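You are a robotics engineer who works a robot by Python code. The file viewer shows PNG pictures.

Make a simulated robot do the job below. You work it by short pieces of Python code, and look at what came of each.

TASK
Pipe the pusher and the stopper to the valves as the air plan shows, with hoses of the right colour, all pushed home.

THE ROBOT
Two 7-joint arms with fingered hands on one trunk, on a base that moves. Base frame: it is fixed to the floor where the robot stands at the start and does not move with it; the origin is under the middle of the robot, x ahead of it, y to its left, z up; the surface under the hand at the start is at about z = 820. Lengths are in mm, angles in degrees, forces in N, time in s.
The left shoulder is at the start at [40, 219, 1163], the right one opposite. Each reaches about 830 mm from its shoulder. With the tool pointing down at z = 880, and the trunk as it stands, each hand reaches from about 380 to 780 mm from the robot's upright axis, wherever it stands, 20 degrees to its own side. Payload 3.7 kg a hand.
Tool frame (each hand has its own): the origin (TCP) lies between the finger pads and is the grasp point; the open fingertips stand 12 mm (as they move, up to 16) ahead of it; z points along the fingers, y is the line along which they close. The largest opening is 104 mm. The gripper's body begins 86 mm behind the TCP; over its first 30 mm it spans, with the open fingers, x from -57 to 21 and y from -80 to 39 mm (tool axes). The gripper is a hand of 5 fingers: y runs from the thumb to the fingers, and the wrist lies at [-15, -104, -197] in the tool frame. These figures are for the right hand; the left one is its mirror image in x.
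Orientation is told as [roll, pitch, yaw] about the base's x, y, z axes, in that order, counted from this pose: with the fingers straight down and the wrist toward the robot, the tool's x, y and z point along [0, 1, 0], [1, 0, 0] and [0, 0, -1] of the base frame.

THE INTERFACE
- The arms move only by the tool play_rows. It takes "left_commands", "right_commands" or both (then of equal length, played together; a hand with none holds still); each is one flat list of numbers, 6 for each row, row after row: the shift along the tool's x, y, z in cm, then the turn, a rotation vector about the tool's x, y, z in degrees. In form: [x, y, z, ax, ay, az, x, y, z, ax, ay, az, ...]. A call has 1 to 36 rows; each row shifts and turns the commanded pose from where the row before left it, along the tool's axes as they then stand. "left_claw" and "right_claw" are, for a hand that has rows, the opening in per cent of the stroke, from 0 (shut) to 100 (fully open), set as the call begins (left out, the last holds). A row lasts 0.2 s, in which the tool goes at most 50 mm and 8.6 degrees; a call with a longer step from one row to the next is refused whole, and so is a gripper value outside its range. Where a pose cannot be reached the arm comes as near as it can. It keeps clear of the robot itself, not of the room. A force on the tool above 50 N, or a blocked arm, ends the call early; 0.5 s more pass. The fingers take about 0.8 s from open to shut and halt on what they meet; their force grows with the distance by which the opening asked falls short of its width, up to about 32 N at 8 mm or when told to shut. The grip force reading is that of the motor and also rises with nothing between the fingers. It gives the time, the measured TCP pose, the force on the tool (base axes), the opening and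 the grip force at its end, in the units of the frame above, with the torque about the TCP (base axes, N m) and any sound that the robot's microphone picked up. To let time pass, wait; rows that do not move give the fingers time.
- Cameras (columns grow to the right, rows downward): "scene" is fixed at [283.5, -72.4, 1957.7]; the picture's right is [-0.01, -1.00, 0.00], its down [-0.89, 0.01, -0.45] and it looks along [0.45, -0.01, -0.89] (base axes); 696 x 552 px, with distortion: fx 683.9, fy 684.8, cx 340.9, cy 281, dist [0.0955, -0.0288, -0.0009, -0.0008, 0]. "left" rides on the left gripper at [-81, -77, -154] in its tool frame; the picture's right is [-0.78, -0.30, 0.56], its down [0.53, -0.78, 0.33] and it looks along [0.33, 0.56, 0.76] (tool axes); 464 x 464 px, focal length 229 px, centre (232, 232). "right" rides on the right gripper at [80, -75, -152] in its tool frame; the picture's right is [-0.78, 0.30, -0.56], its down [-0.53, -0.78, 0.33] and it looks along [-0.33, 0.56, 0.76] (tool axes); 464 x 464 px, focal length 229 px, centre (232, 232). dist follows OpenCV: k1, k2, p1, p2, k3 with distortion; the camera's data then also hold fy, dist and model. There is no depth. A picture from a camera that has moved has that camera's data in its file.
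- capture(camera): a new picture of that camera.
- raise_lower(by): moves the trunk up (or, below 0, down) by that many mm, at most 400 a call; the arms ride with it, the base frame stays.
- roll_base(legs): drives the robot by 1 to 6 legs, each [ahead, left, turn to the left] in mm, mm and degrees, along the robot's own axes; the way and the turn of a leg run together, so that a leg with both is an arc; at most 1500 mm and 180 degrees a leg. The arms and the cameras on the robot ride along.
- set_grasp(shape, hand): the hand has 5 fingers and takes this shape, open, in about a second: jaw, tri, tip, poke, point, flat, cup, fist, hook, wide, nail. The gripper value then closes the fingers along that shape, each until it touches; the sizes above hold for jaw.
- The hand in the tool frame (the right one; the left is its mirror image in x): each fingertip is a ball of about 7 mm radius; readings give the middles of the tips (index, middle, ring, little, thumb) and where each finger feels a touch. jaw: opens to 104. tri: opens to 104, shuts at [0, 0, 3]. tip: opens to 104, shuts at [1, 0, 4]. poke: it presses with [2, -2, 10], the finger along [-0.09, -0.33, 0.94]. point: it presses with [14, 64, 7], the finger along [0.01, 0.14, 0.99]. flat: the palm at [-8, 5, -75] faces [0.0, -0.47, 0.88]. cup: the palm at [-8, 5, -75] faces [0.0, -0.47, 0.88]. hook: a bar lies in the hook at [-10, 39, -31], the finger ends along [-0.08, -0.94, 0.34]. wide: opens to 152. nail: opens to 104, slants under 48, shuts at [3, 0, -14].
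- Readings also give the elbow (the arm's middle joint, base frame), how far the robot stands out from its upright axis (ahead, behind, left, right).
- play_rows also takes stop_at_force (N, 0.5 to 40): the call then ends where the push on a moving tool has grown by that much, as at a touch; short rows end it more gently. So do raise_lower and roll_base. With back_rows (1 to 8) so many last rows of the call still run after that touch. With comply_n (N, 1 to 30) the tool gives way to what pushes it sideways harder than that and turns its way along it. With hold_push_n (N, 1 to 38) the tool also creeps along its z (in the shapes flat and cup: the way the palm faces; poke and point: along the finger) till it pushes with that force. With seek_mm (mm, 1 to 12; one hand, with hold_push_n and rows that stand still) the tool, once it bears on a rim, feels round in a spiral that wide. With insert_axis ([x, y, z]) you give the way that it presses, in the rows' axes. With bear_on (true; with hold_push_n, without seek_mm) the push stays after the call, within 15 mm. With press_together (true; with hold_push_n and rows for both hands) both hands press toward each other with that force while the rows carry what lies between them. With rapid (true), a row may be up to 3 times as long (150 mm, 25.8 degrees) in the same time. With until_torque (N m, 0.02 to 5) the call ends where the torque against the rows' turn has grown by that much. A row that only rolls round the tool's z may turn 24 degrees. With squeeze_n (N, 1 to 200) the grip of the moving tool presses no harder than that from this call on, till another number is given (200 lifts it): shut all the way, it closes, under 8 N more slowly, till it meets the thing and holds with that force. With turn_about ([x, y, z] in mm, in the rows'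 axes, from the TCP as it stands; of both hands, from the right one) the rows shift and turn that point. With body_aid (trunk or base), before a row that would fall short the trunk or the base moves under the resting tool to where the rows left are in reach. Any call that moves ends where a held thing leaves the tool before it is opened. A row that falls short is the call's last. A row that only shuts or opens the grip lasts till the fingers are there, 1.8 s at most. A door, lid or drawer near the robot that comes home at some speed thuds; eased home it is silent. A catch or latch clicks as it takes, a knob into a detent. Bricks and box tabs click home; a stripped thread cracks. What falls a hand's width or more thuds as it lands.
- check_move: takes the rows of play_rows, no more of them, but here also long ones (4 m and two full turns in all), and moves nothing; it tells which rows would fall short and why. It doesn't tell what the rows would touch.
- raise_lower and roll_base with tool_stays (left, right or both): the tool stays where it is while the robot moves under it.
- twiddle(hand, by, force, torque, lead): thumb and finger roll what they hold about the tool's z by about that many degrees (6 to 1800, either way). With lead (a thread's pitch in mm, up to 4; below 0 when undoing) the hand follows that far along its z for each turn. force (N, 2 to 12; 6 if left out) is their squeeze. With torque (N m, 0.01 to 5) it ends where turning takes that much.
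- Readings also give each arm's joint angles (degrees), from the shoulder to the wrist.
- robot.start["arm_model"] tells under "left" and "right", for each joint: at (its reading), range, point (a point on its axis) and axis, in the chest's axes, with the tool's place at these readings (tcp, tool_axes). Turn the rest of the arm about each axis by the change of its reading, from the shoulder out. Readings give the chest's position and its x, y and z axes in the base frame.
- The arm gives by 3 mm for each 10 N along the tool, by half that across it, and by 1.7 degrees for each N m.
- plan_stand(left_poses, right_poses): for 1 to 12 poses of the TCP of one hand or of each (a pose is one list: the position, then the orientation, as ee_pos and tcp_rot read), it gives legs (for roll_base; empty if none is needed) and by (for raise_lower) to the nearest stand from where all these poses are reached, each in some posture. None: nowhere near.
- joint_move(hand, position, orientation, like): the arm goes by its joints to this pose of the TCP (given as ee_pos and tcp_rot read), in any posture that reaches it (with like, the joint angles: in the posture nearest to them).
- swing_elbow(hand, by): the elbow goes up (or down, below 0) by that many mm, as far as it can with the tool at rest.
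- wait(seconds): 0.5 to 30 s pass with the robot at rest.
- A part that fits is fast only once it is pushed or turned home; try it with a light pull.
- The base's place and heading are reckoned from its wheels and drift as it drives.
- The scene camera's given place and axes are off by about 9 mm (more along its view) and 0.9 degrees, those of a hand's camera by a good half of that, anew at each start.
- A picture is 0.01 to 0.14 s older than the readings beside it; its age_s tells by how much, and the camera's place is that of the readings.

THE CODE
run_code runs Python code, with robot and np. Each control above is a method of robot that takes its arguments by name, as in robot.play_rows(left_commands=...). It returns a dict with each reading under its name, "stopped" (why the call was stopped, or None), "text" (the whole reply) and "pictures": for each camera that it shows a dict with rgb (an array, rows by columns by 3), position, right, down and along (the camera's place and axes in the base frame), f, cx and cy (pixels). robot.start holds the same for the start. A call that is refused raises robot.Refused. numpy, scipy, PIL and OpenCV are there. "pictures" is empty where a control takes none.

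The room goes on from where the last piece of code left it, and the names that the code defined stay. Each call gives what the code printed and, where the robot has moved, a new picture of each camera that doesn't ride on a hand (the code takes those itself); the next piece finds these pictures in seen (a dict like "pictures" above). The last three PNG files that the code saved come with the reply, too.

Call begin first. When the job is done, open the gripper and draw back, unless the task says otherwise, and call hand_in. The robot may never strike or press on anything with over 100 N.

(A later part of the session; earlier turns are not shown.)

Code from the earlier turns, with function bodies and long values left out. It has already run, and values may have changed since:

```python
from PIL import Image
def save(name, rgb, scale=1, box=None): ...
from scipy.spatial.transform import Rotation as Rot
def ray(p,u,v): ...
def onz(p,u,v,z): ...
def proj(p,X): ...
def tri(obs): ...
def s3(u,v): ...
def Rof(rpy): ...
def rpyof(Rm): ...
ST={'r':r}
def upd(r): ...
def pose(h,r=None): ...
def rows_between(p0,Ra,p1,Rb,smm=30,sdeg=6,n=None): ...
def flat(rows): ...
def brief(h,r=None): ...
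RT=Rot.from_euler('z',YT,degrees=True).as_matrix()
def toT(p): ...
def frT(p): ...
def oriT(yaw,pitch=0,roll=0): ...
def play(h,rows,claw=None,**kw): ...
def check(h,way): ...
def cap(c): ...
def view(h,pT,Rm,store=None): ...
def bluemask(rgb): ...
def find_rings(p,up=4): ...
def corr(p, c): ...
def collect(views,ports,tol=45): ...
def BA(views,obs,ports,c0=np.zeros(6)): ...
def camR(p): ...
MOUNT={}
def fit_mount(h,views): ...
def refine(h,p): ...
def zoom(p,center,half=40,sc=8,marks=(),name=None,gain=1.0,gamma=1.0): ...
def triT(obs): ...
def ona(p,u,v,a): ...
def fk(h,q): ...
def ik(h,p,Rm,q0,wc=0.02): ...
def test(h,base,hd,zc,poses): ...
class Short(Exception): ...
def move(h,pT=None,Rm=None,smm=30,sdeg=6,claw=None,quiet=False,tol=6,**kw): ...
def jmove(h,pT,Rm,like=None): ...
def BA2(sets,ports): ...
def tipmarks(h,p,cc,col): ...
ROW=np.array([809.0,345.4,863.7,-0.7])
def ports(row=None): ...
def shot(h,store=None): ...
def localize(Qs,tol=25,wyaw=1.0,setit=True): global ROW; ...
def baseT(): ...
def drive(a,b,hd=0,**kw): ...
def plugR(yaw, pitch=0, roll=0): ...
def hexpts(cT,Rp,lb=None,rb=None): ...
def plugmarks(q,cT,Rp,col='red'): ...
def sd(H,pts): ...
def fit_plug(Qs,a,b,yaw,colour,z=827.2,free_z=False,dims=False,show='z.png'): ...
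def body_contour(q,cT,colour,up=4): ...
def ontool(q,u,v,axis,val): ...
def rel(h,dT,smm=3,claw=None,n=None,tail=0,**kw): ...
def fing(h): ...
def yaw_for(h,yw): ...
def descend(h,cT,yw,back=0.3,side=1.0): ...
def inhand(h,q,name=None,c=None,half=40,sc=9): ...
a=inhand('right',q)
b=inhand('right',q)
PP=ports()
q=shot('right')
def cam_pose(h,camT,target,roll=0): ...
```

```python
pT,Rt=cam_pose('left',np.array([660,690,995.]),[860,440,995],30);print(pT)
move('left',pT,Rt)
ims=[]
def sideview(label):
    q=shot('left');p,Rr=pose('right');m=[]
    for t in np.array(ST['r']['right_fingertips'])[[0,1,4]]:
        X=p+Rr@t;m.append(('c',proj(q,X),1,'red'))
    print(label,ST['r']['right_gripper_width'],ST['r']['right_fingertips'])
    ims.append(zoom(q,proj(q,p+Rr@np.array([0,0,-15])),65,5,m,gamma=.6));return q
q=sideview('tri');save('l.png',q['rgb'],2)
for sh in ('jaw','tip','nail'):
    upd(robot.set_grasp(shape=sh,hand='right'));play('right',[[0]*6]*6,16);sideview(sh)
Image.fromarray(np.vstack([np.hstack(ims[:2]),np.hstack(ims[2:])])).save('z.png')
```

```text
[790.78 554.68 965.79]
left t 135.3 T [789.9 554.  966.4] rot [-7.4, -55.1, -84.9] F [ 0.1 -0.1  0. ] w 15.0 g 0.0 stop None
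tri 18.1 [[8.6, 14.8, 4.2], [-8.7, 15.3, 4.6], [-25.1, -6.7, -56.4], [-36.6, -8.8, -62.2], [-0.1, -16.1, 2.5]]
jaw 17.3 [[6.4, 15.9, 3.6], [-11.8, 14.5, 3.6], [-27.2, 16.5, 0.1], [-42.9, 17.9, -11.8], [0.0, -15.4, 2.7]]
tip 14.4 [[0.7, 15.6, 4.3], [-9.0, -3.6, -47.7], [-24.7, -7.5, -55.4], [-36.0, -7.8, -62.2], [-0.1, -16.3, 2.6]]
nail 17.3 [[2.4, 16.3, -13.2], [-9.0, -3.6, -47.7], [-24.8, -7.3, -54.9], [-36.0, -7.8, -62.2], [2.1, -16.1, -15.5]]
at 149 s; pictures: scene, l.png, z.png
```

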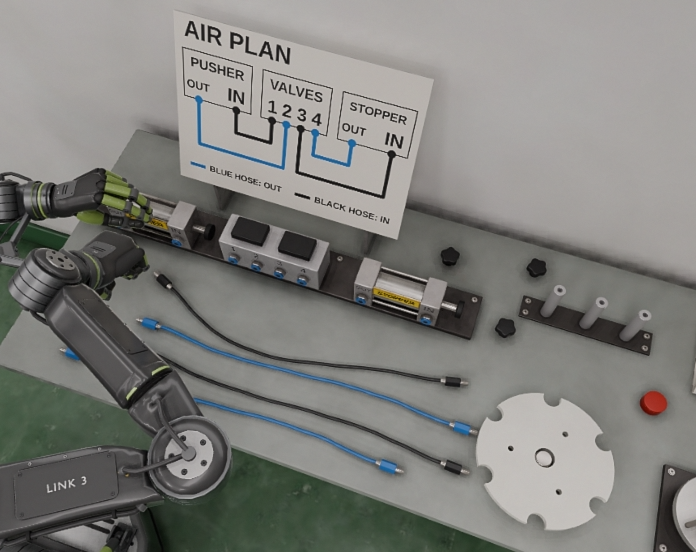

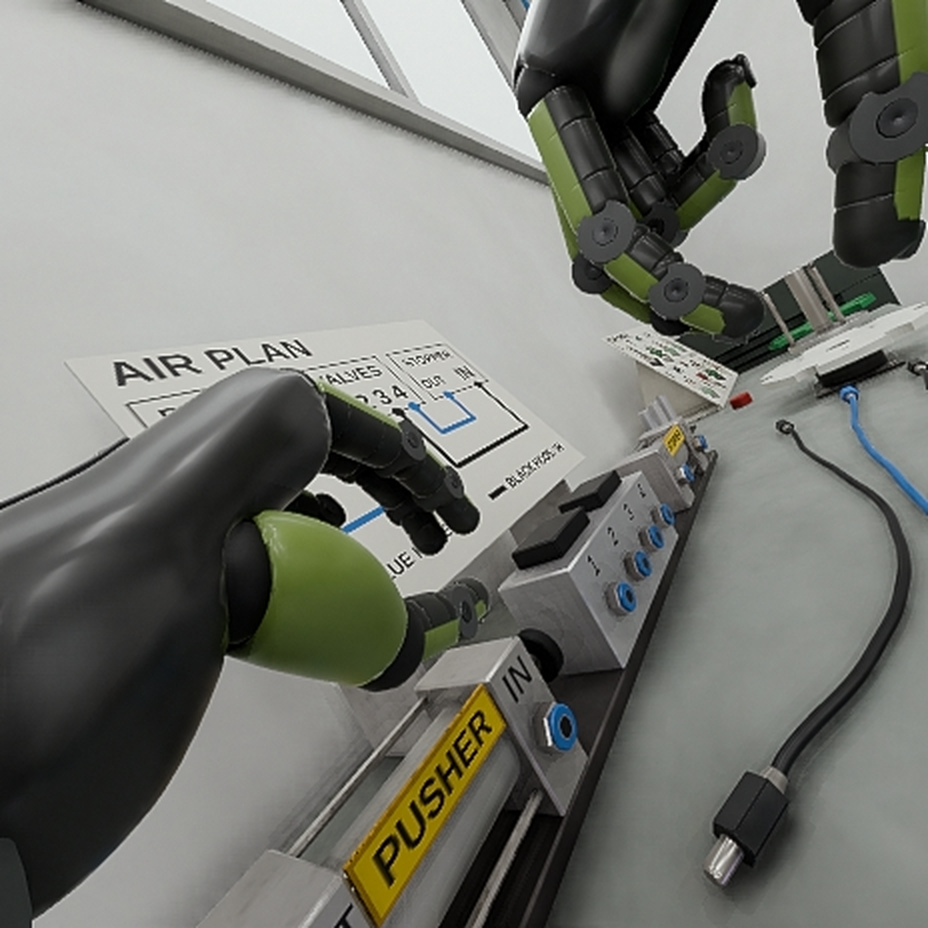

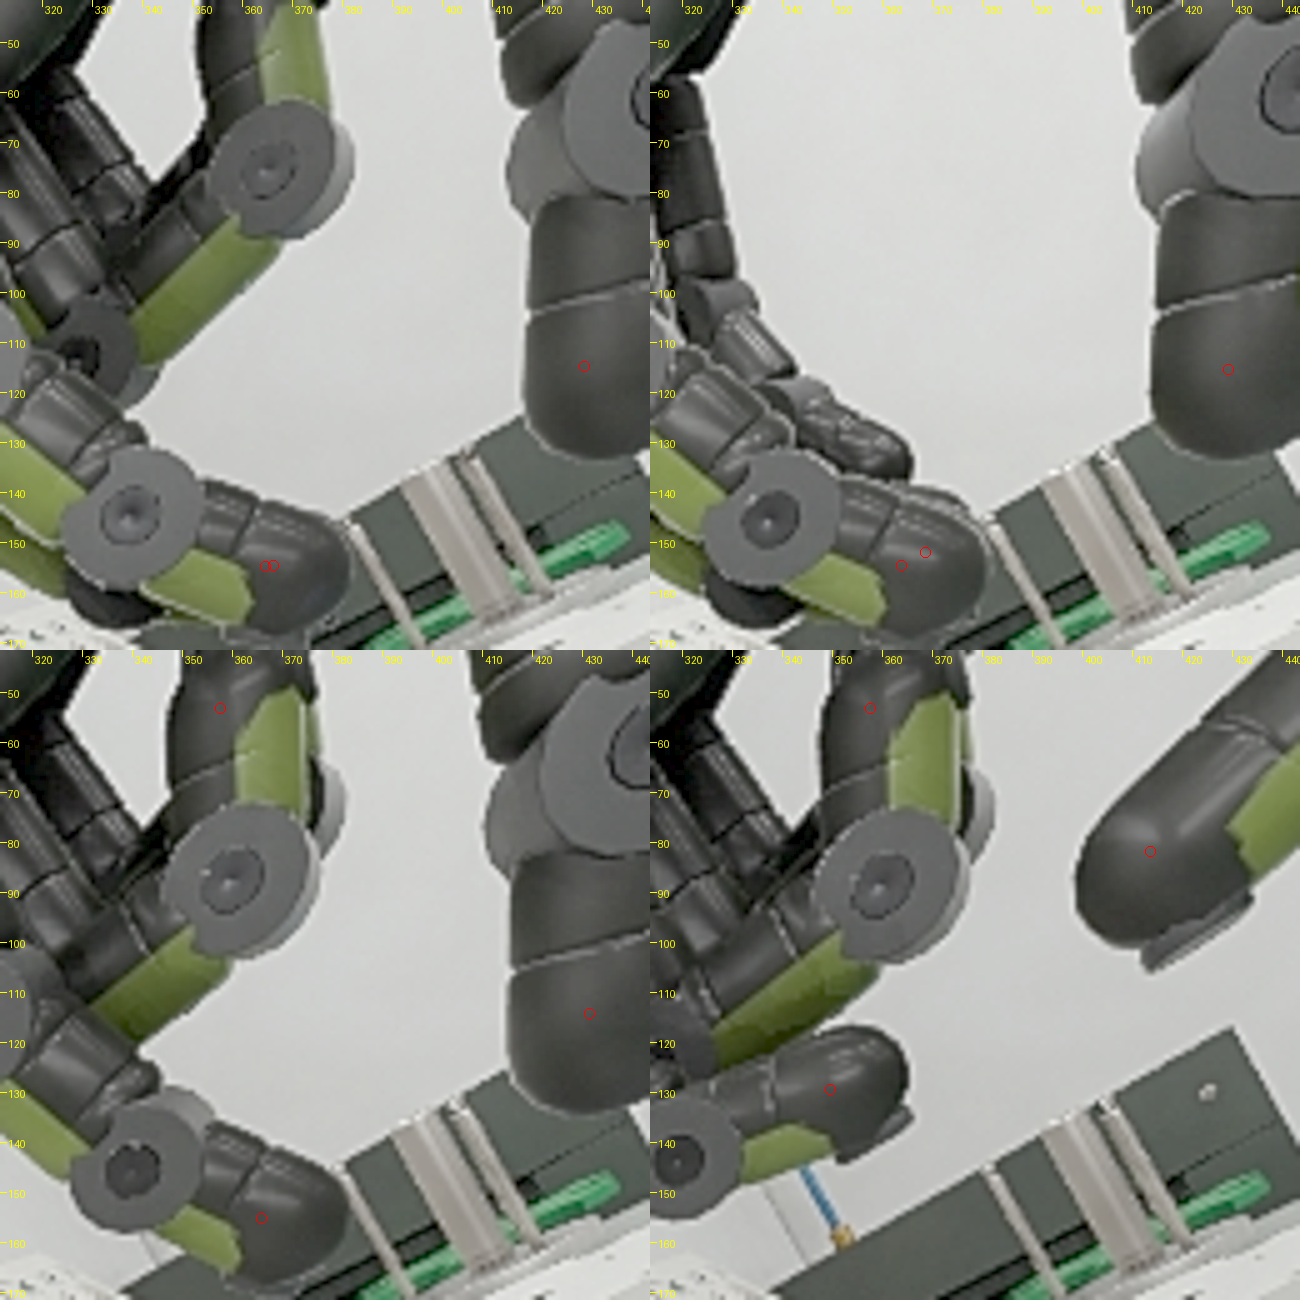

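```python
ql=shot('left')
move('left',[640,900,1050],oriT(-20))
upd(robot.set_grasp(shape='tri',hand='right'));play('right',[[0]*6]*4,28)
X=toT(onz(ql,752/2,810/2,827));X2=toT(onz(ql,720/2,872/2,827));yw=np.degrees(np.arctan2(*(X2-X)[1::-1]));print(X,yw)
move('right',[X[0]-3,X[1]-3,890],oriT(yw-90))
q=shot('right');pA=fit_plug([q],X[0],X[1],yw,'black');print(ST['r']['right_joint angles'])
```

```text
left t 152.9 T [ 641.7  900.  1051. ] rot [-0.3, -0.2, -40.1] F [-0.1 -0.  -0.2] w 15.0 g 0.1 stop None
[745.21 526.51 827.  ] 68.97391702161305
right t 158.1 T [740.5 524.2 889. ] rot [-0.1, 0.3, -40.8] F [-0.3  0.6 -0.8] w 28.2 g 0.1 stop None
plug a,b,yaw,z,L,R,pitch [749.11 527.22  65.64 827.2   24.45   7.62   0.  ] rms 0.29
[67.3, 45.2, -79.6, 105.0, -143.3, 82.0, -98.2]
at 159 s; pictures: scene, z.png
```

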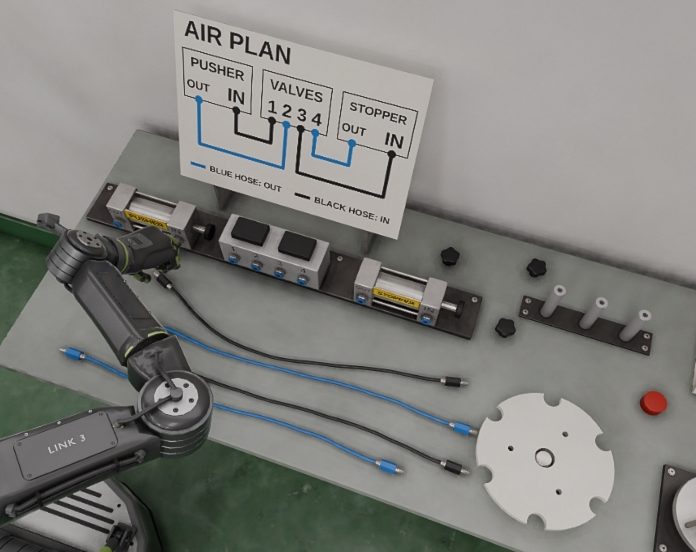

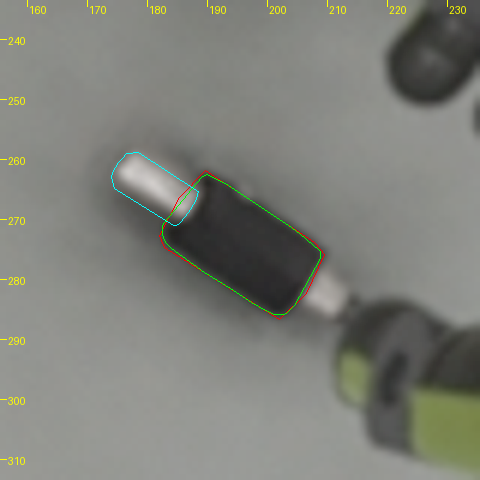

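```python
def grip(h,sq=6,push=3):
    r=play(h,[[0]*6]*2,hold_push_n=push)
    r=play(h,[[0]*6]*8,0,squeeze_n=sq,hold_push_n=push);brief(h);fing(h)
    r=play(h,[[0]*6]*3);brief(h);fing(h)
    a=inhand(h,shot(h))
    r=rel(h,[0,0,8],smm=2);fing(h)
    b=inhand(h,shot(h))
    Image.fromarray(np.hstack([a,b])).save('z.png')
cT,yw=pA
descend('right',cT,yw)
grip('right',6)
```

```text
right t 160.6 T [751.7 525.1 852.3] rot [-0.2, -0.1, -44.7] F [ 0.1  0.4 -0.2] w 28.2 g 0.0 stop None
err [-2.15  0.85]
right t 162.3 T [749.8 527.2 835.8] rot [-0.2, -0.1, -44.7] F [ 0.2 -0.   0.2] w 28.2 g 0.0 stop None
right t 164.6 T [749.8 526.1 831.3] rot [-0.2, -0.1, -44.7] F [-0.3 -1.2  0.3] w 30.9 g 0.0 stop stopped in row 8 (right hand): the force on the tool changed by as much as was asked; the commanded pose now lies on the row's line, as far along as the tool got
  tips [[8.3, 21.3, 3.1], [-9.0, 22.4, 3.5], [0.1, -21.3, 2.9]] touch [None, None, None, None, [4.2, -26.0, 12.0]]
right t 167.2 T [750.8 527.1 831.3] rot [-0.1, -0.2, -44.5] F [0.2 0.2 3.3] w 12.0 g 5.7 stop None
  tips [[8.8, 11.2, 3.9], [-9.6, 11.5, 4.3], [0.2, -15.5, 3.4]] touch [[8.0, 9.2, 6.7], [-9.6, 7.2, 5.3], None, None, [0.1, -10.1, 5.3]]
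right t 167.8 T [750.9 527.  831.3] rot [-0.1, -0.2, -44.5] F [0.  0.9 3.4] w 11.3 g 5.8 stop None
  tips [[8.2, 10.7, 4.0], [-9.6, 11.5, 4.3], [0.2, -15.5, 3.4]] touch [[8.0, 7.7, 6.9], [-8.8, 7.8, 5.5], None, None, [0.4, -11.1, 5.5]]
right t 169.6 T [750.3 527.4 839.8] rot [0.0, -0.1, -44.7] F [-0.1 -0.5 -0.1] w 11.0 g 6.0 stop None
  tips [[7.4, 9.9, 5.2], [-9.6, 11.5, 4.3], [-1.0, -16.0, 3.2]] touch [[8.7, 6.0, 5.2], [-9.7, 6.4, 4.7], None, None, [-1.2, -10.5, 5.8]]
at 170 s; pictures: scene, z.png
```

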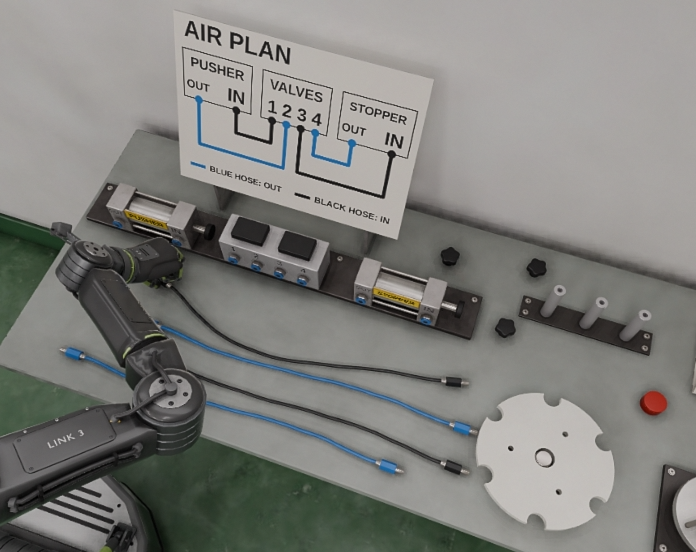

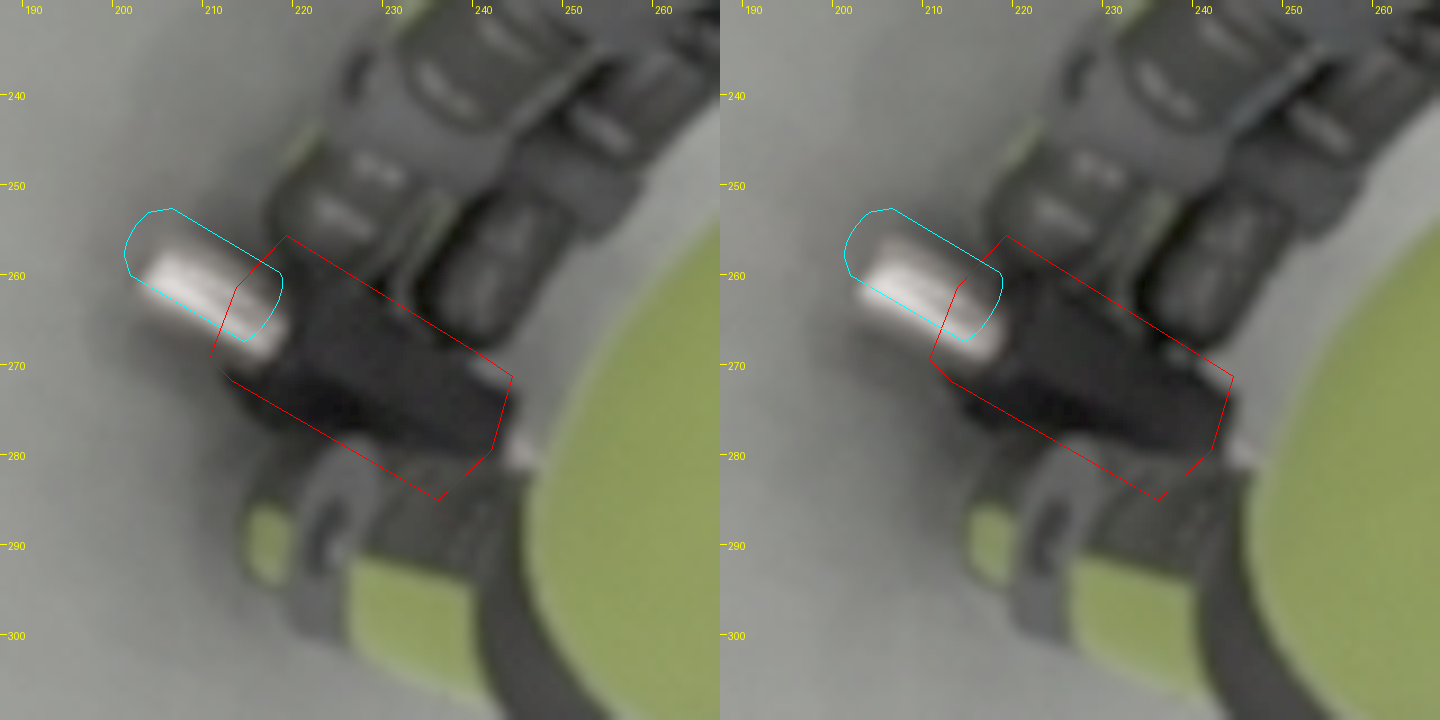

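```python
move('right',[750,524,842],oriT(-60),smm=10,sdeg=4);fing('right')
a=inhand('right',shot('right'),sc=6)
move('right',[752,521,842],oriT(-90),smm=10,sdeg=3);fing('right');print(ST['r']['right_joint angles'])
b=inhand('right',shot('right'),sc=6)
move('right',[760,521,869],oriT(-90),smm=5);fing('right');print(ST['r']['right_joint angles'])
q=shot('right');c_=inhand('right',q,sc=6);save('r.png',q['rgb'],2)
Image.fromarray(np.hstack([a,b,c_])).save('z.png')
```

```text
right t 172.2 T [749.2 524.2 842.2] rot [0.1, 0.0, -80.1] F [ 0.4 -0.7 -0.8] w 10.9 g 5.6 stop None
  tips [[7.4, 11.1, 4.6], [-9.6, 11.5, 4.3], [-1.0, -16.0, 3.2]] touch [[8.3, 6.2, 5.6], [-10.9, 6.5, 6.1], None, None, [-1.5, -11.0, 5.3]]
right t 175.4 T [753.1 521.2 841. ] rot [-0.2, -0.2, -110.2] F [-0.5 -0.6  0.6] w 9.8 g 6.2 stop None
  tips [[8.9, 11.3, 4.2], [-9.6, 11.5, 4.3], [-1.0, -14.0, 3.1]] touch [[9.0, 6.6, 5.8], [-8.4, 7.4, 7.2], None, None, [-0.1, -9.3, 4.9]]
[74.4, 21.7, -93.1, 70.4, -124.7, 105.7, -40.6]
right t 177.3 T [755.7 522.5 851.4] rot [-0.1, -0.3, -109.9] F [ 0.2  0.3 -0.7] w 0.0 g 6.0 stop stopped in row 4 (right hand): the held thing left the tool; the commanded pose is now the measured one
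t: 177.3
left_ee_pos: [911.3, 626.9, 1050.5]
left_tcp_rot: [-0.3, -0.1, -40.1]
left_force: [0.0, 0.3, -0.4]
left_ft_torque: [0.03, -0.01, -0.02]
left_gripper_width: 15.0
left_gripper_force: 0.1
left_shape: tri
left_fingertips: [[-9.4, 15.2, 4.0], [9.2, 15.2, 4.6], [25.6, -7.0, -54.9], [37.1, -8.3, -61.9], [0.0, -16.1, 3.5]]
left_joint angles: [90.0, 58.6, -77.5, 129.1, 68.8, -76.2, 52.9]
left_elbow: [829.0, 993.5, 1195.8]
right_ee_pos: [888.8, 232.5, 851.4]
right_tcp_rot: [-0.1, -0.3, -109.9]
right_force: [0.3, 0.2, -0.7]
right_ft_torque: [-0.02, -0.04, 0.0]
right_gripper_width: 0.0
right_gripper_force: 6.0
right_shape: tri
right_fingertips: [[9.1, 4.0, 4.2], [-9.2, 3.4, 3.7], [-25.3, -6.7, -55.0], [-35.7, -9.2, -62.2], [0.2, -6.3, 2.7]]
right_joint angles: [75.4, 21.6, -92.8, 70.6, -124.3, 106.4, -41.1]
right_elbow: [649.7, 214.4, 1112.8]
right joints allow a turn about the tool's z of: [60.0, -120.0]
trunk travel left (down, up): [-430.0, 42.0]
robot x, y, heading: [450.0, 620.6, -20.7]
stands out: [584.0, 322.0, 546.0, 385.0]
chest position: [453.1, 624.9, 1193.8]
chest axes: [[0.9366, -0.3504, -0.0027], [0.3504, 0.9366, -0.0006], [0.0028, -0.0004, 1.0]]
stopped in row 4 (right hand): the held thing left the tool; the commanded pose is now the measured one
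Traceback (most recent call last):
  File "code36", line 6, in <module>
    move('right',[760,521,869],oriT(-90),smm=5);fing('right');print(ST['r']['right_joint angles'])
    ~~~~^^^^^^^^^^^^^^^^^^^^^^^^^^^^^^^^^^^^^^^
  File "code15", line 13, in move
    print(r['text']);raise Short()
                     ^^^^^^^^^^^^^
Short
at 177 s; pictures: scene
```

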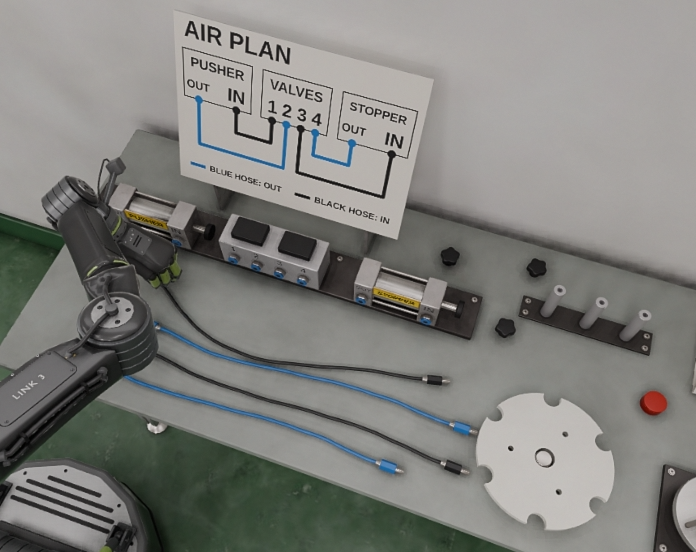

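```python
Image.fromarray(np.hstack([a,b])).save('z2.png')
move('right',[745,520,890],oriT(-60),smm=10)
upd(robot.set_grasp(shape='nail',hand='right'));play('right',[[0]*6]*6,27);fing('right');brief('right')
q=shot('right');save('r.png',q['rgb'],2)
```

```text
right t 178.9 T [744.2 518.  891.1] rot [0.1, -0.1, -80.2] F [-0.4  0.4  0.4] w 0.0 g 6.0 stop None
  tips [[1.8, 20.6, -13.5], [-8.8, -4.0, -46.4], [2.3, -22.0, -14.9]] touch None
right t 182.7 T [743.7 518.2 891. ] rot [0.1, 0.0, -80.2] F [-0.   0.1  0.1] w 28.6 g 0.0 stop None
at 183 s; pictures: scene, z2.png, r.png
```

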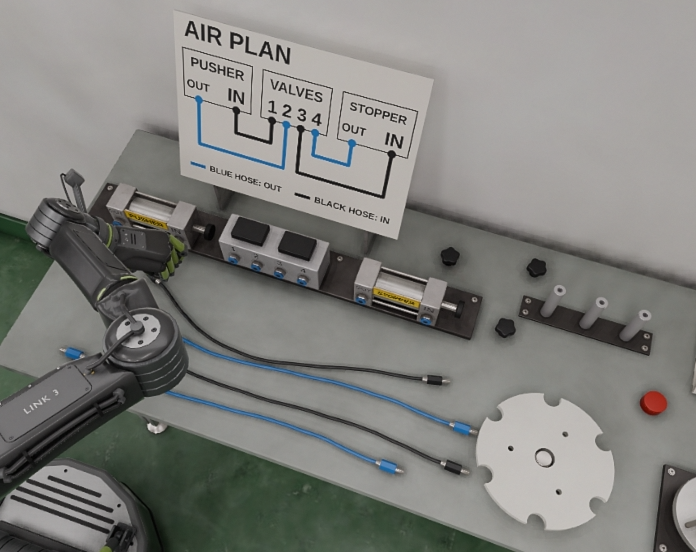

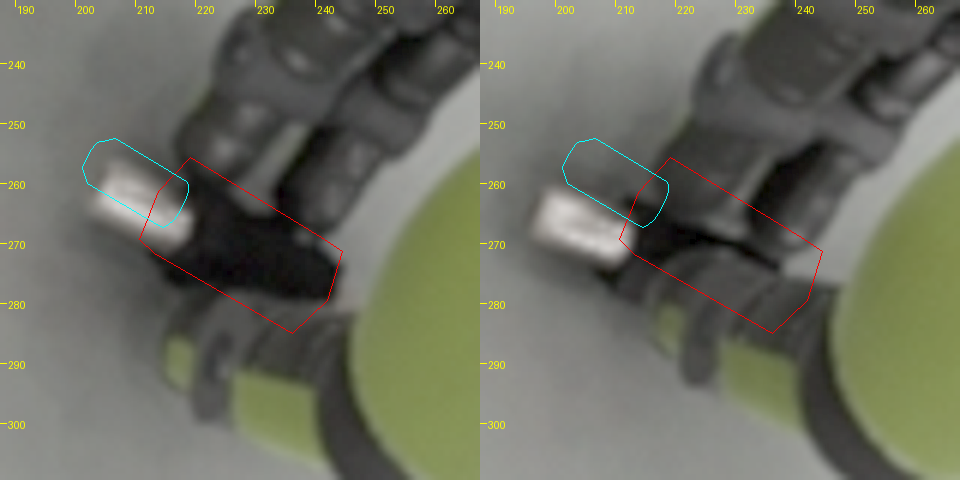

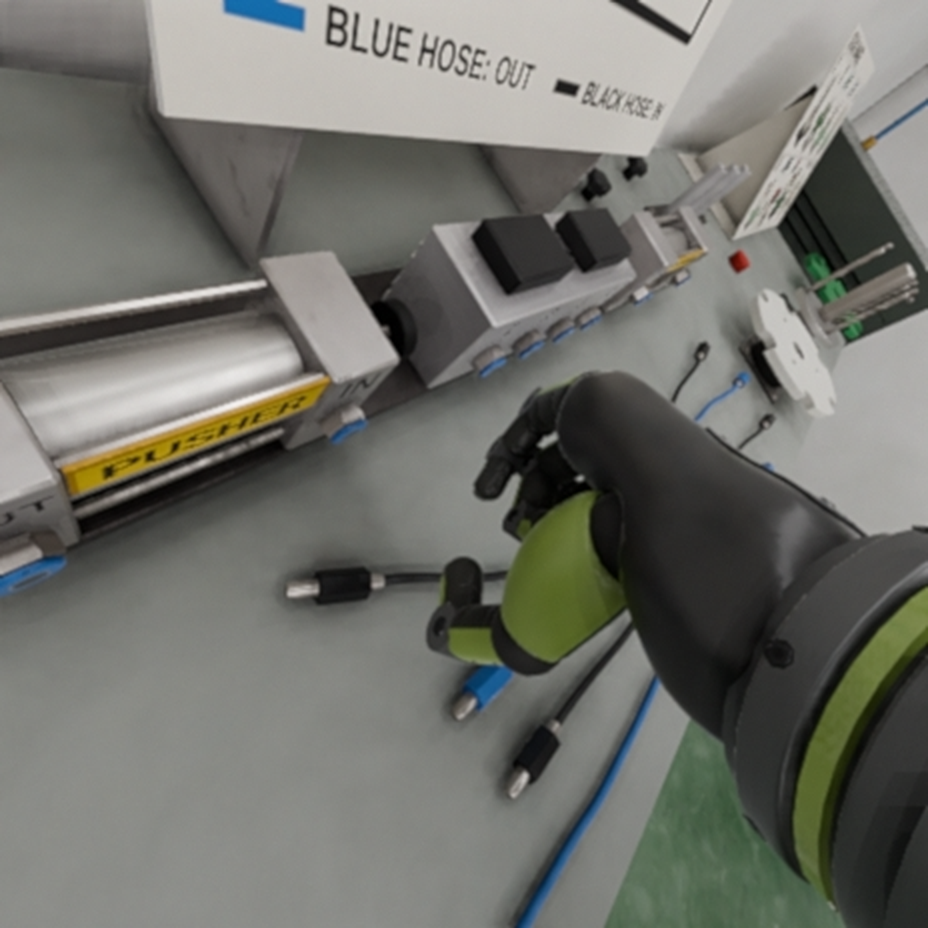

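```python
def guess(q,body,tip,z=827):
    X=toT(onz(q,*body,z));X2=toT(onz(q,*tip,z));yw=np.degrees(np.arctan2(*(X2-X)[1::-1]));print('guess',X,yw);return X,yw
X,yw=guess(q,(343/2,585/2),(290/2,590/2))
pA=fit_plug([q],X[0],X[1],yw,'black',show=None)
cT,yw=pA
move('right',[cT[0]-8,cT[1]-2,875],oriT(yw-90),smm=10)
q=shot('right');pA=fit_plug([q],cT[0],cT[1],yw,'black');save('r.png',q['rgb'],2)
```

```text
guess [751.83 549.97 827.  ] 60.14022661182024
plug a,b,yaw,z,L,R,pitch [752.7  550.64  60.79 827.2   24.9    7.78   0.  ] rms 0.25
right t 184.7 T [744.2 549.5 873.9] rot [-0.2, -0.1, -49.2] F [-0.2  0.  -0.1] w 28.6 g 0.0 stop None
plug a,b,yaw,z,L,R,pitch [753.93 550.58  60.15 827.2   24.53   7.81   0.  ] rms 0.26
at 185 s; pictures: scene, z.png, r.png
```

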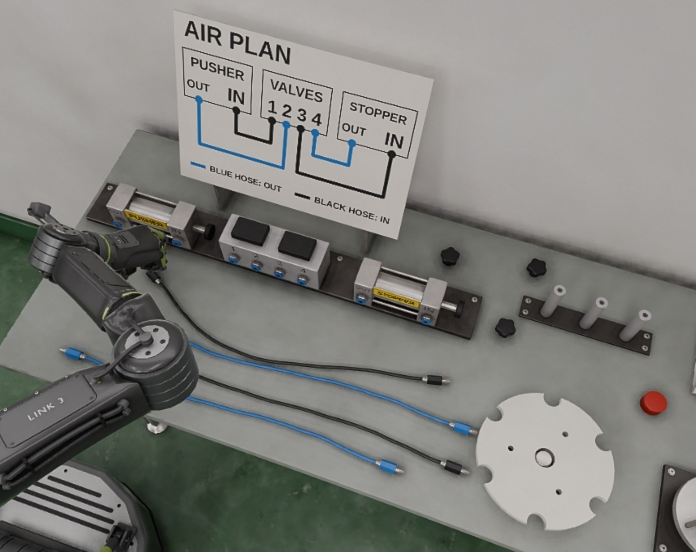

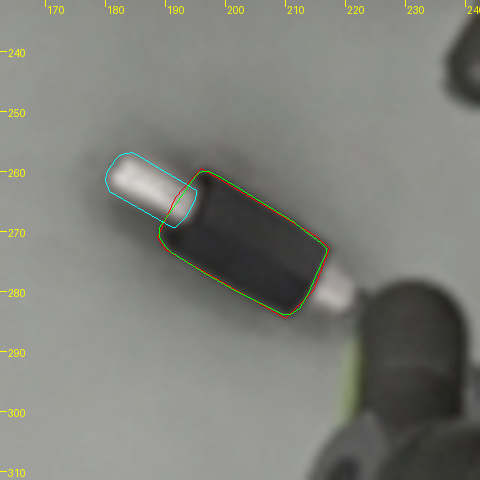

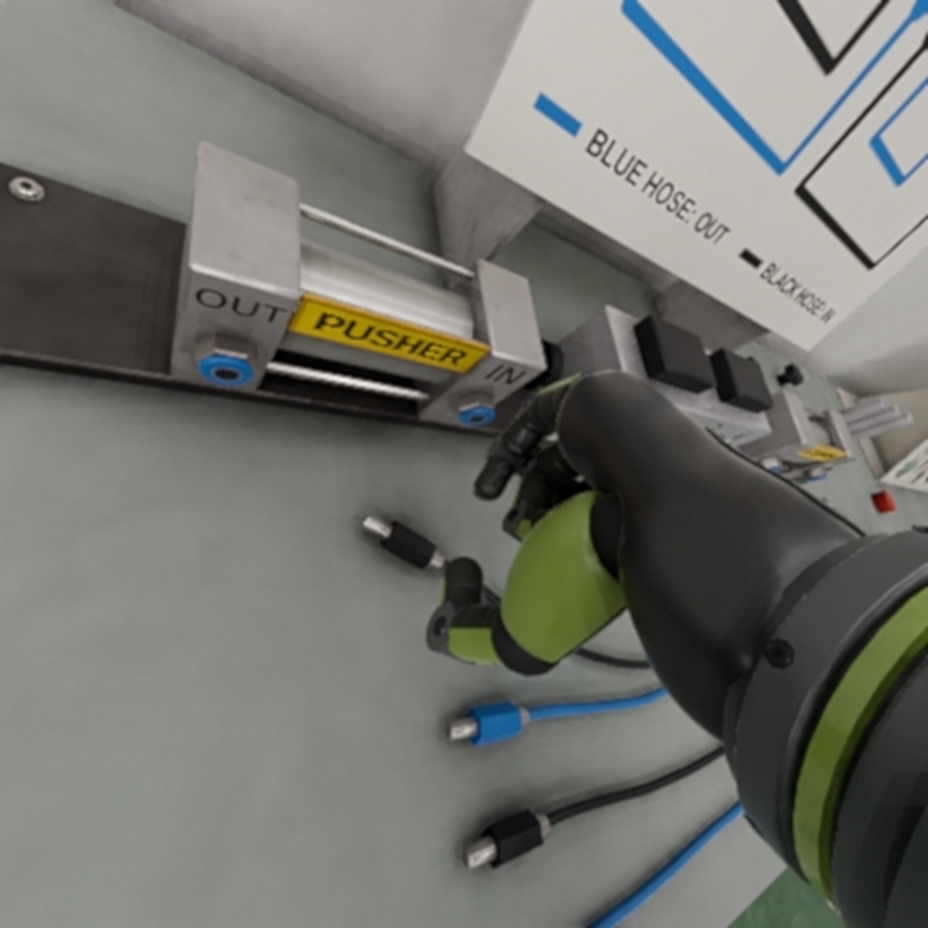

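```python
def descend_nail(h,cT,yw,back=1.0,dyaw=0):
    s=1 if h=='right' else -1
    ax=plugR(yw)[:,0];Rg=oriT(yaw_for(h,yw)+dyaw);g=cT-back*ax-RT.T@Rg@np.array([2.2*s,-0.5,0])
    r=move(h,[g[0],g[1],836],Rg,smm=8,stop_at_force=2.5)
    if r['stopped']: fing(h);raise Short()
    q=shot(h);t=(toT(q['tcp'])+toT(ST['r'][h+'_ee_pos']))/2;e=g-t;print('err',e[:2])
    r=rel(h,[e[0],e[1],819-t[2]],smm=4,stop_at_force=2.5)
    if not r['stopped']: r=rel(h,[0,0,-10],smm=1,stop_at_force=2.5)
    fing(h);return r
cT,yw=pA
descend_nail('right',cT,yw,dyaw=-4)
q=shot('right');zoom(q,(238,262),45,8,plugmarks(q,cT,plugR(yw)),'z.png',gamma=.6);
```

```text
right t 187.3 T [754.2 548.2 835.4] rot [-0.2, 0.1, -53.5] F [0.5 0.4 0. ] w 28.6 g 0.0 stop None
err [-1.45  0.04]
right t 189.1 T [752.2 547.9 818.3] rot [-0.2, 0.0, -53.4] F [ 0.1  1.4 -0.4] w 28.6 g 0.0 stop None
right t 191.3 T [752.6 547.1 813.3] rot [0.0, -0.1, -53.3] F [-0.  -1.1  2.8] w 28.0 g 0.1 stop stopped in row 9 (right hand): the force on the tool changed by as much as was asked; the commanded pose now lies on the row's line, as far along as the tool got
  tips [[1.8, 20.6, -13.5], [-8.8, -4.0, -46.4], [2.3, -22.0, -14.9]] touch [[5.6, 17.0, -7.3], None, None, None, None]
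at 192 s; pictures: scene, z.png
```

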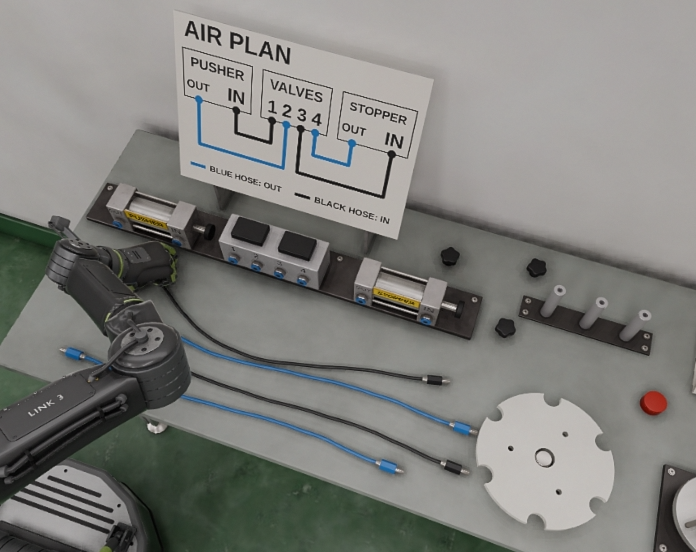

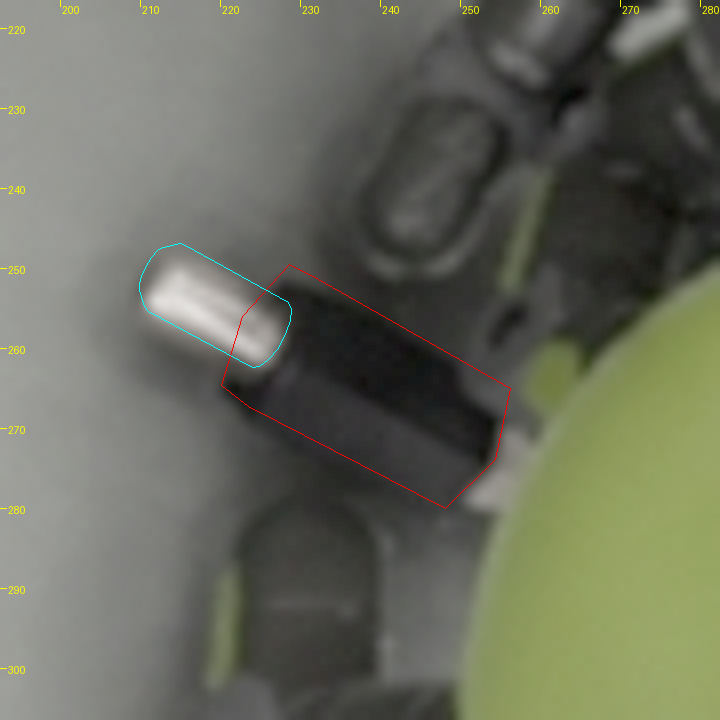

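```python
CN=np.array([1.2,-0.5,-14.])
def inh(h,q,name=None,c=None,half=40,sc=9,yaw=0,pitch=0):
    s=1 if h=='right' else -1
    c=np.array(c if c is not None else CN*[s,1,1])
    Rp=RT.T@q['R']@np.diag([s,-s,-1.])@plugR(yaw,pitch)
    cT=toT(q['tcp']+q['R']@c)
    return zoom(q,proj(q,q['tcp']+q['R']@np.array([6*s,0,-14])),half,sc,plugmarks(q,cT,Rp),name,gamma=.6)
def fing(h):
    r=ST['r'];print('  tips',[r[h+'_fingertips'][i] for i in (0,4)],'touch',r.get(h+'_touch'))
def grip_nail(h,sq=6,push=3):
    r=play(h,[[0]*6]*8,0,squeeze_n=sq,hold_push_n=push);brief(h);fing(h)
    r=play(h,[[0]*6]*3);brief(h);fing(h)
    a=inh(h,shot(h))
    r=rel(h,[0,0,10],smm=4);fing(h)
    b=inh(h,shot(h))
    Image.fromarray(np.hstack([a,b])).save('z.png')
grip_nail('right')
```

```text
right t 194.3 T [752.3 548.6 812.8] rot [0.0, -0.1, -53.3] F [-0.3 -0.7  2.5] w 12.1 g 6.1 stop None
  tips [[4.0, 11.6, -13.7], [2.5, -14.2, -14.7]] touch [[3.8, 9.6, -13.0], None, None, None, [3.3, -8.3, -13.9]]
right t 195.0 T [752.3 548.6 812.8] rot [0.0, -0.1, -53.3] F [-0.1 -0.5  3.3] w 12.1 g 5.4 stop None
  tips [[4.0, 11.6, -13.7], [2.5, -14.2, -14.7]] touch [[4.1, 10.6, -12.6], None, None, None, [2.4, -9.2, -13.9]]
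right t 196.4 T [752.  547.5 820.8] rot [0.0, 0.0, -53.3] F [-0.1 -0.   0.2] w 11.3 g 6.1 stop None
  tips [[4.0, 11.6, -13.7], [2.5, -14.2, -14.7]] touch [[2.9, 7.8, -14.4], None, None, None, [2.7, -9.6, -13.4]]
at 197 s; pictures: scene, z.png
```

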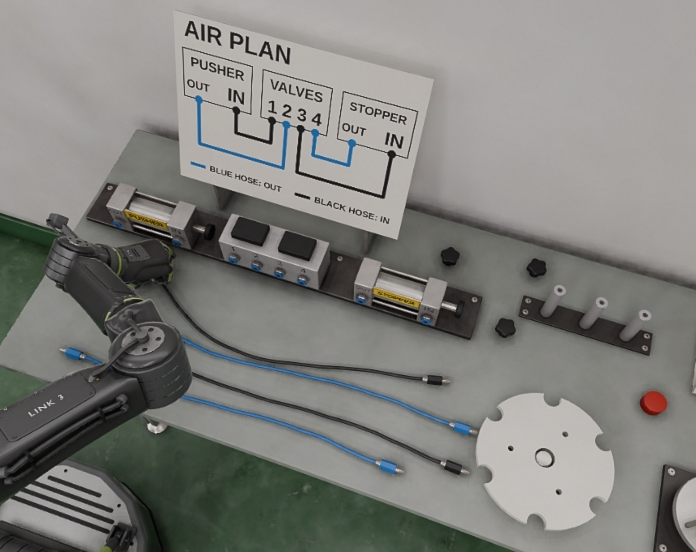

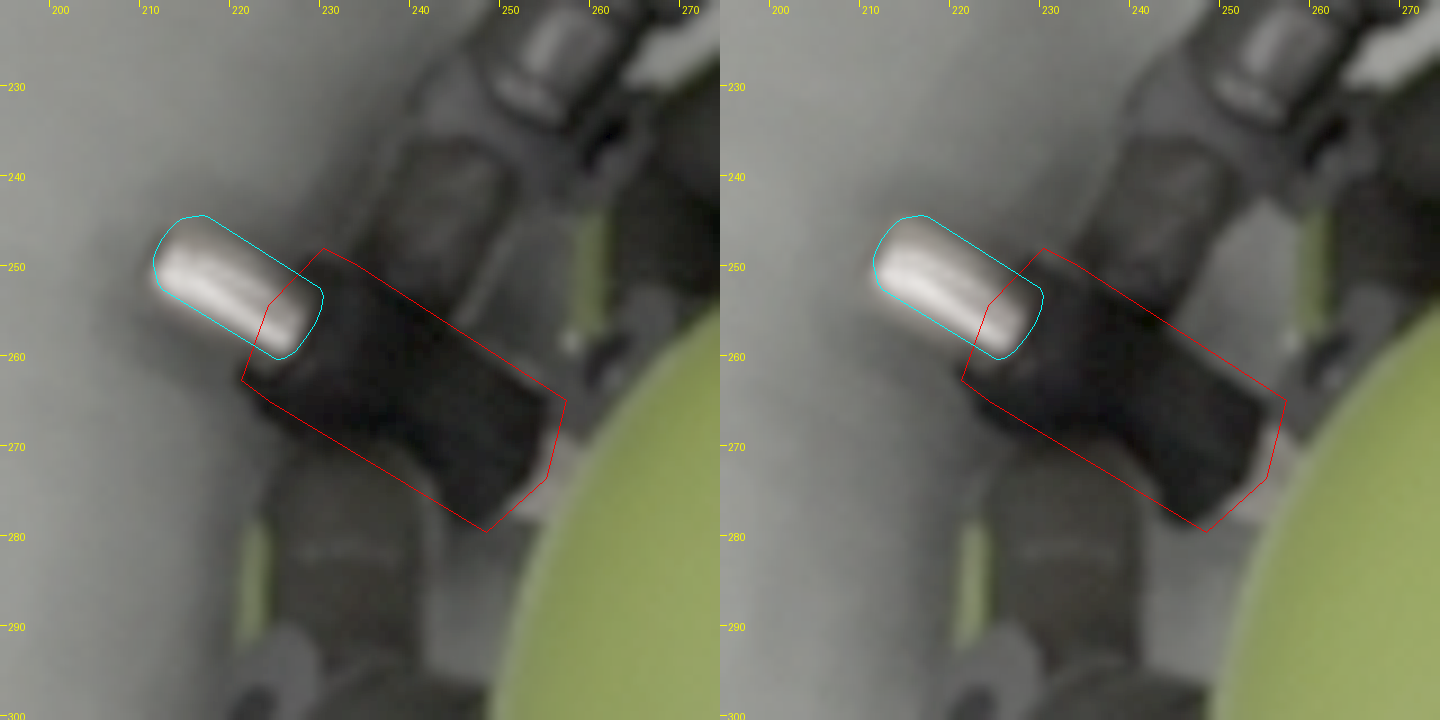

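```python
r=play('right',[[0]*6]*3,0,squeeze_n=9);fing('right')
move('right',[752,538,824],oriT(-60),smm=10,sdeg=3);fing('right')
a=inh('right',shot('right'),sc=6)
move('right',[755,523,824],oriT(-90),smm=10,sdeg=3);fing('right');print(ST['r']['right_joint angles'])
b=inh('right',shot('right'),sc=6)
upd(robot.wait(seconds=2));fing('right')
q=shot('right');c_=inh('right',q,sc=6)
Image.fromarray(np.hstack([a,b,c_])).save('z.png')
```

```text
tips [[3.4, 11.0, -14.4], [2.5, -14.2, -14.7]] touch [[3.4, 6.6, -14.9], None, None, None, [2.9, -10.2, -13.1]]
right t 200.5 T [752.8 538.1 824.4] rot [-0.1, 0.1, -80.4] F [ 0.6 -0.7 -0.2] w 9.9 g 9.6 stop None
  tips [[3.4, 11.0, -14.4], [3.1, -13.8, -15.1]] touch [[2.6, 5.7, -13.9], None, None, None, [3.2, -9.0, -14.1]]
right t 203.5 T [756.8 523.2 826.3] rot [0.0, 0.0, -109.8] F [-0.5 -0.8  1.4] w 9.2 g 8.7 stop None
  tips [[2.7, 10.7, -13.2], [3.1, -13.8, -15.1]] touch [[2.9, 6.6, -14.2], None, None, None, [3.1, -8.6, -15.3]]
[72.6, 20.5, -92.8, 68.0, -126.4, 104.0, -41.3]
  tips [[2.4, 11.6, -13.7], [2.0, -14.2, -15.0]] touch [[2.5, 7.3, -14.7], None, None, None, [2.9, -9.4, -13.2]]
at 207 s; pictures: scene, z.png
```

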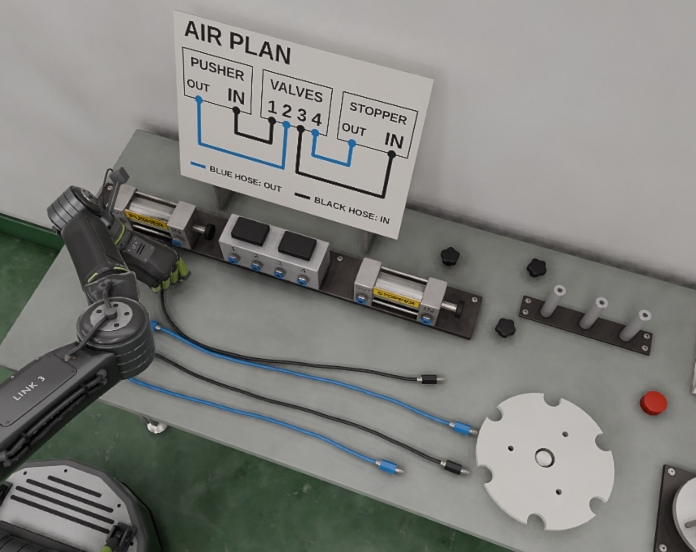

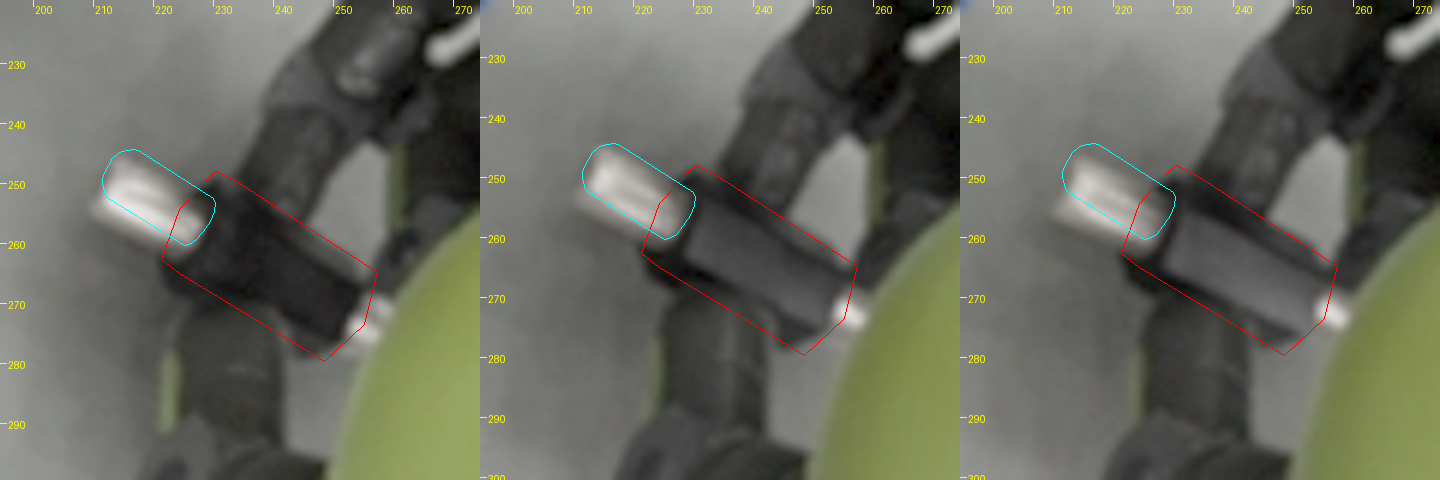

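```python
move('right',[762,522,850],oriT(-90),smm=6);fing('right')
q=shot('right');a=inh('right',q,sc=8)
b=zoom(q,proj(q,frT(ports()['PI'])),40,8,portmarks(q,'PI'))
Image.fromarray(np.hstack([a,b])).save('z.png');save('r.png',q['rgb'],2)
for cam,tg in (([780,860,930],[700,500,900]),([760,860,900],[700,500,960])):
  for roll in (0,30,60,90):
    pT,Rt=cam_pose('left',np.array(cam,float),tg,roll);print(roll,pT,rpyof(Rt),'wrist',pT+RT.T@Rt@np.array([15,-104,-197]))
```

```text
right t 208.5 T [759.  522.4 849.9] rot [-0.1, -0.2, -110.2] F [-0.8  0.4 -0.8] w 9.3 g 9.3 stop None
  tips [[2.4, 11.6, -13.7], [3.3, -13.9, -15.5]] touch [[2.8, 6.8, -13.9], None, None, None, [4.1, -8.8, -15.1]]
Traceback (most recent call last):
  File "code42", line 4, in <module>
    b=zoom(q,proj(q,frT(ports()['PI'])),40,8,portmarks(q,'PI'))
                                             ^^^^^^^^^
NameError: name 'portmarks' is not defined
at 209 s; pictures: scene
```

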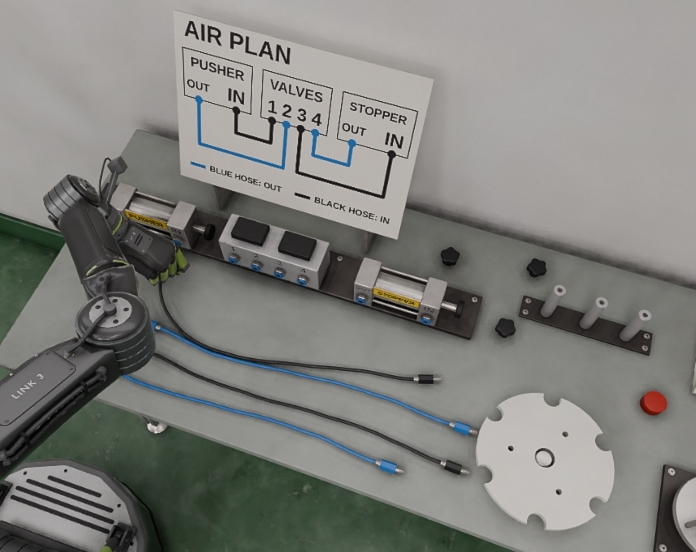

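```python
def portmarks(q,k,col='red',row=None):
    row=ROW if row is None else row
    c=ports(row)[k];Rp=plugR(row[3]);an=np.linspace(0,2*np.pi,25);m=[]
    for rr in (4.3,9.5): m.append(('l',[proj(q,frT(c+Rp@np.array([0,rr*np.cos(a),rr*np.sin(a)]))) for a in an],col))
    return m
b=zoom(q,proj(q,frT(ports()['PI'])),40,8,portmarks(q,'PI'))
Image.fromarray(np.hstack([a,b])).save('z.png');save('r.png',q['rgb'],2)
for cam,tg in (([780,860,930],[700,500,900]),([770,850,900],[640,500,900])):
  for roll in (0,30,60,90,120):
    pT,Rt=cam_pose('left',np.array(cam,float),tg,roll)
    Rb=RT@Rot.from_euler('z',baseT()[1],degrees=True).as_matrix();o=np.array(ST['r']['chest position'])
    qq,e,m=ik('left',Rb.T@(frT(pT)-o),Rb.T@Rt,np.array(ST['r']['left_joint angles']))
    print(roll,pT,rpyof(Rt),'wrist',pT+RT.T@Rt@np.array([15,-104,-197]),round(e),round(m))
```

```text
0 [740.7  680.26 880.82] [-54.9  -46.83 -96.9 ] wrist [873.26 859.8  874.09] 59 6
30 [757.18 676.2  885.69] [  -9.2   -50.63 -134.56] wrist [888.4  852.01 927.14] 54 6
60 [768.91 672.53 898.36] [  28.04  -36.69 -163.42] wrist [875.39 850.39 981.29] 34 6
90 [772.76 670.25 915.44] [  50.48  -14.47 -175.89] wrist [ 837.72  855.37 1022.04] 4 6
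120 [767.7  669.97 932.35] [  67.54   10.18 -179.03] wrist [ 785.47  865.61 1038.45] 0 39
0 [705.35 674.14 865.9 ] [ -58.09  -50.98 -102.34] wrist [860.76 832.75 842.65] 66 5
30 [721.26 668.23 870.79] [  -7.5   -55.16 -143.76] wrist [876.2  827.02 895.88] 58 6
60 [732.74 663.97 883.5 ] [  32.02  -40.14 -173.74] wrist [864.62 831.32 950.21] 37 6
90 [736.73 662.49 900.63] [ 54.39 -17.21 175.2 ] wrist [829.13 844.5  991.08] 6 6
120 [732.15 664.19 917.59] [ 71.45   7.6  173.72] wrist [ 779.24  863.03 1007.56] 0 38
at 209 s; pictures: z.png, r.png
```

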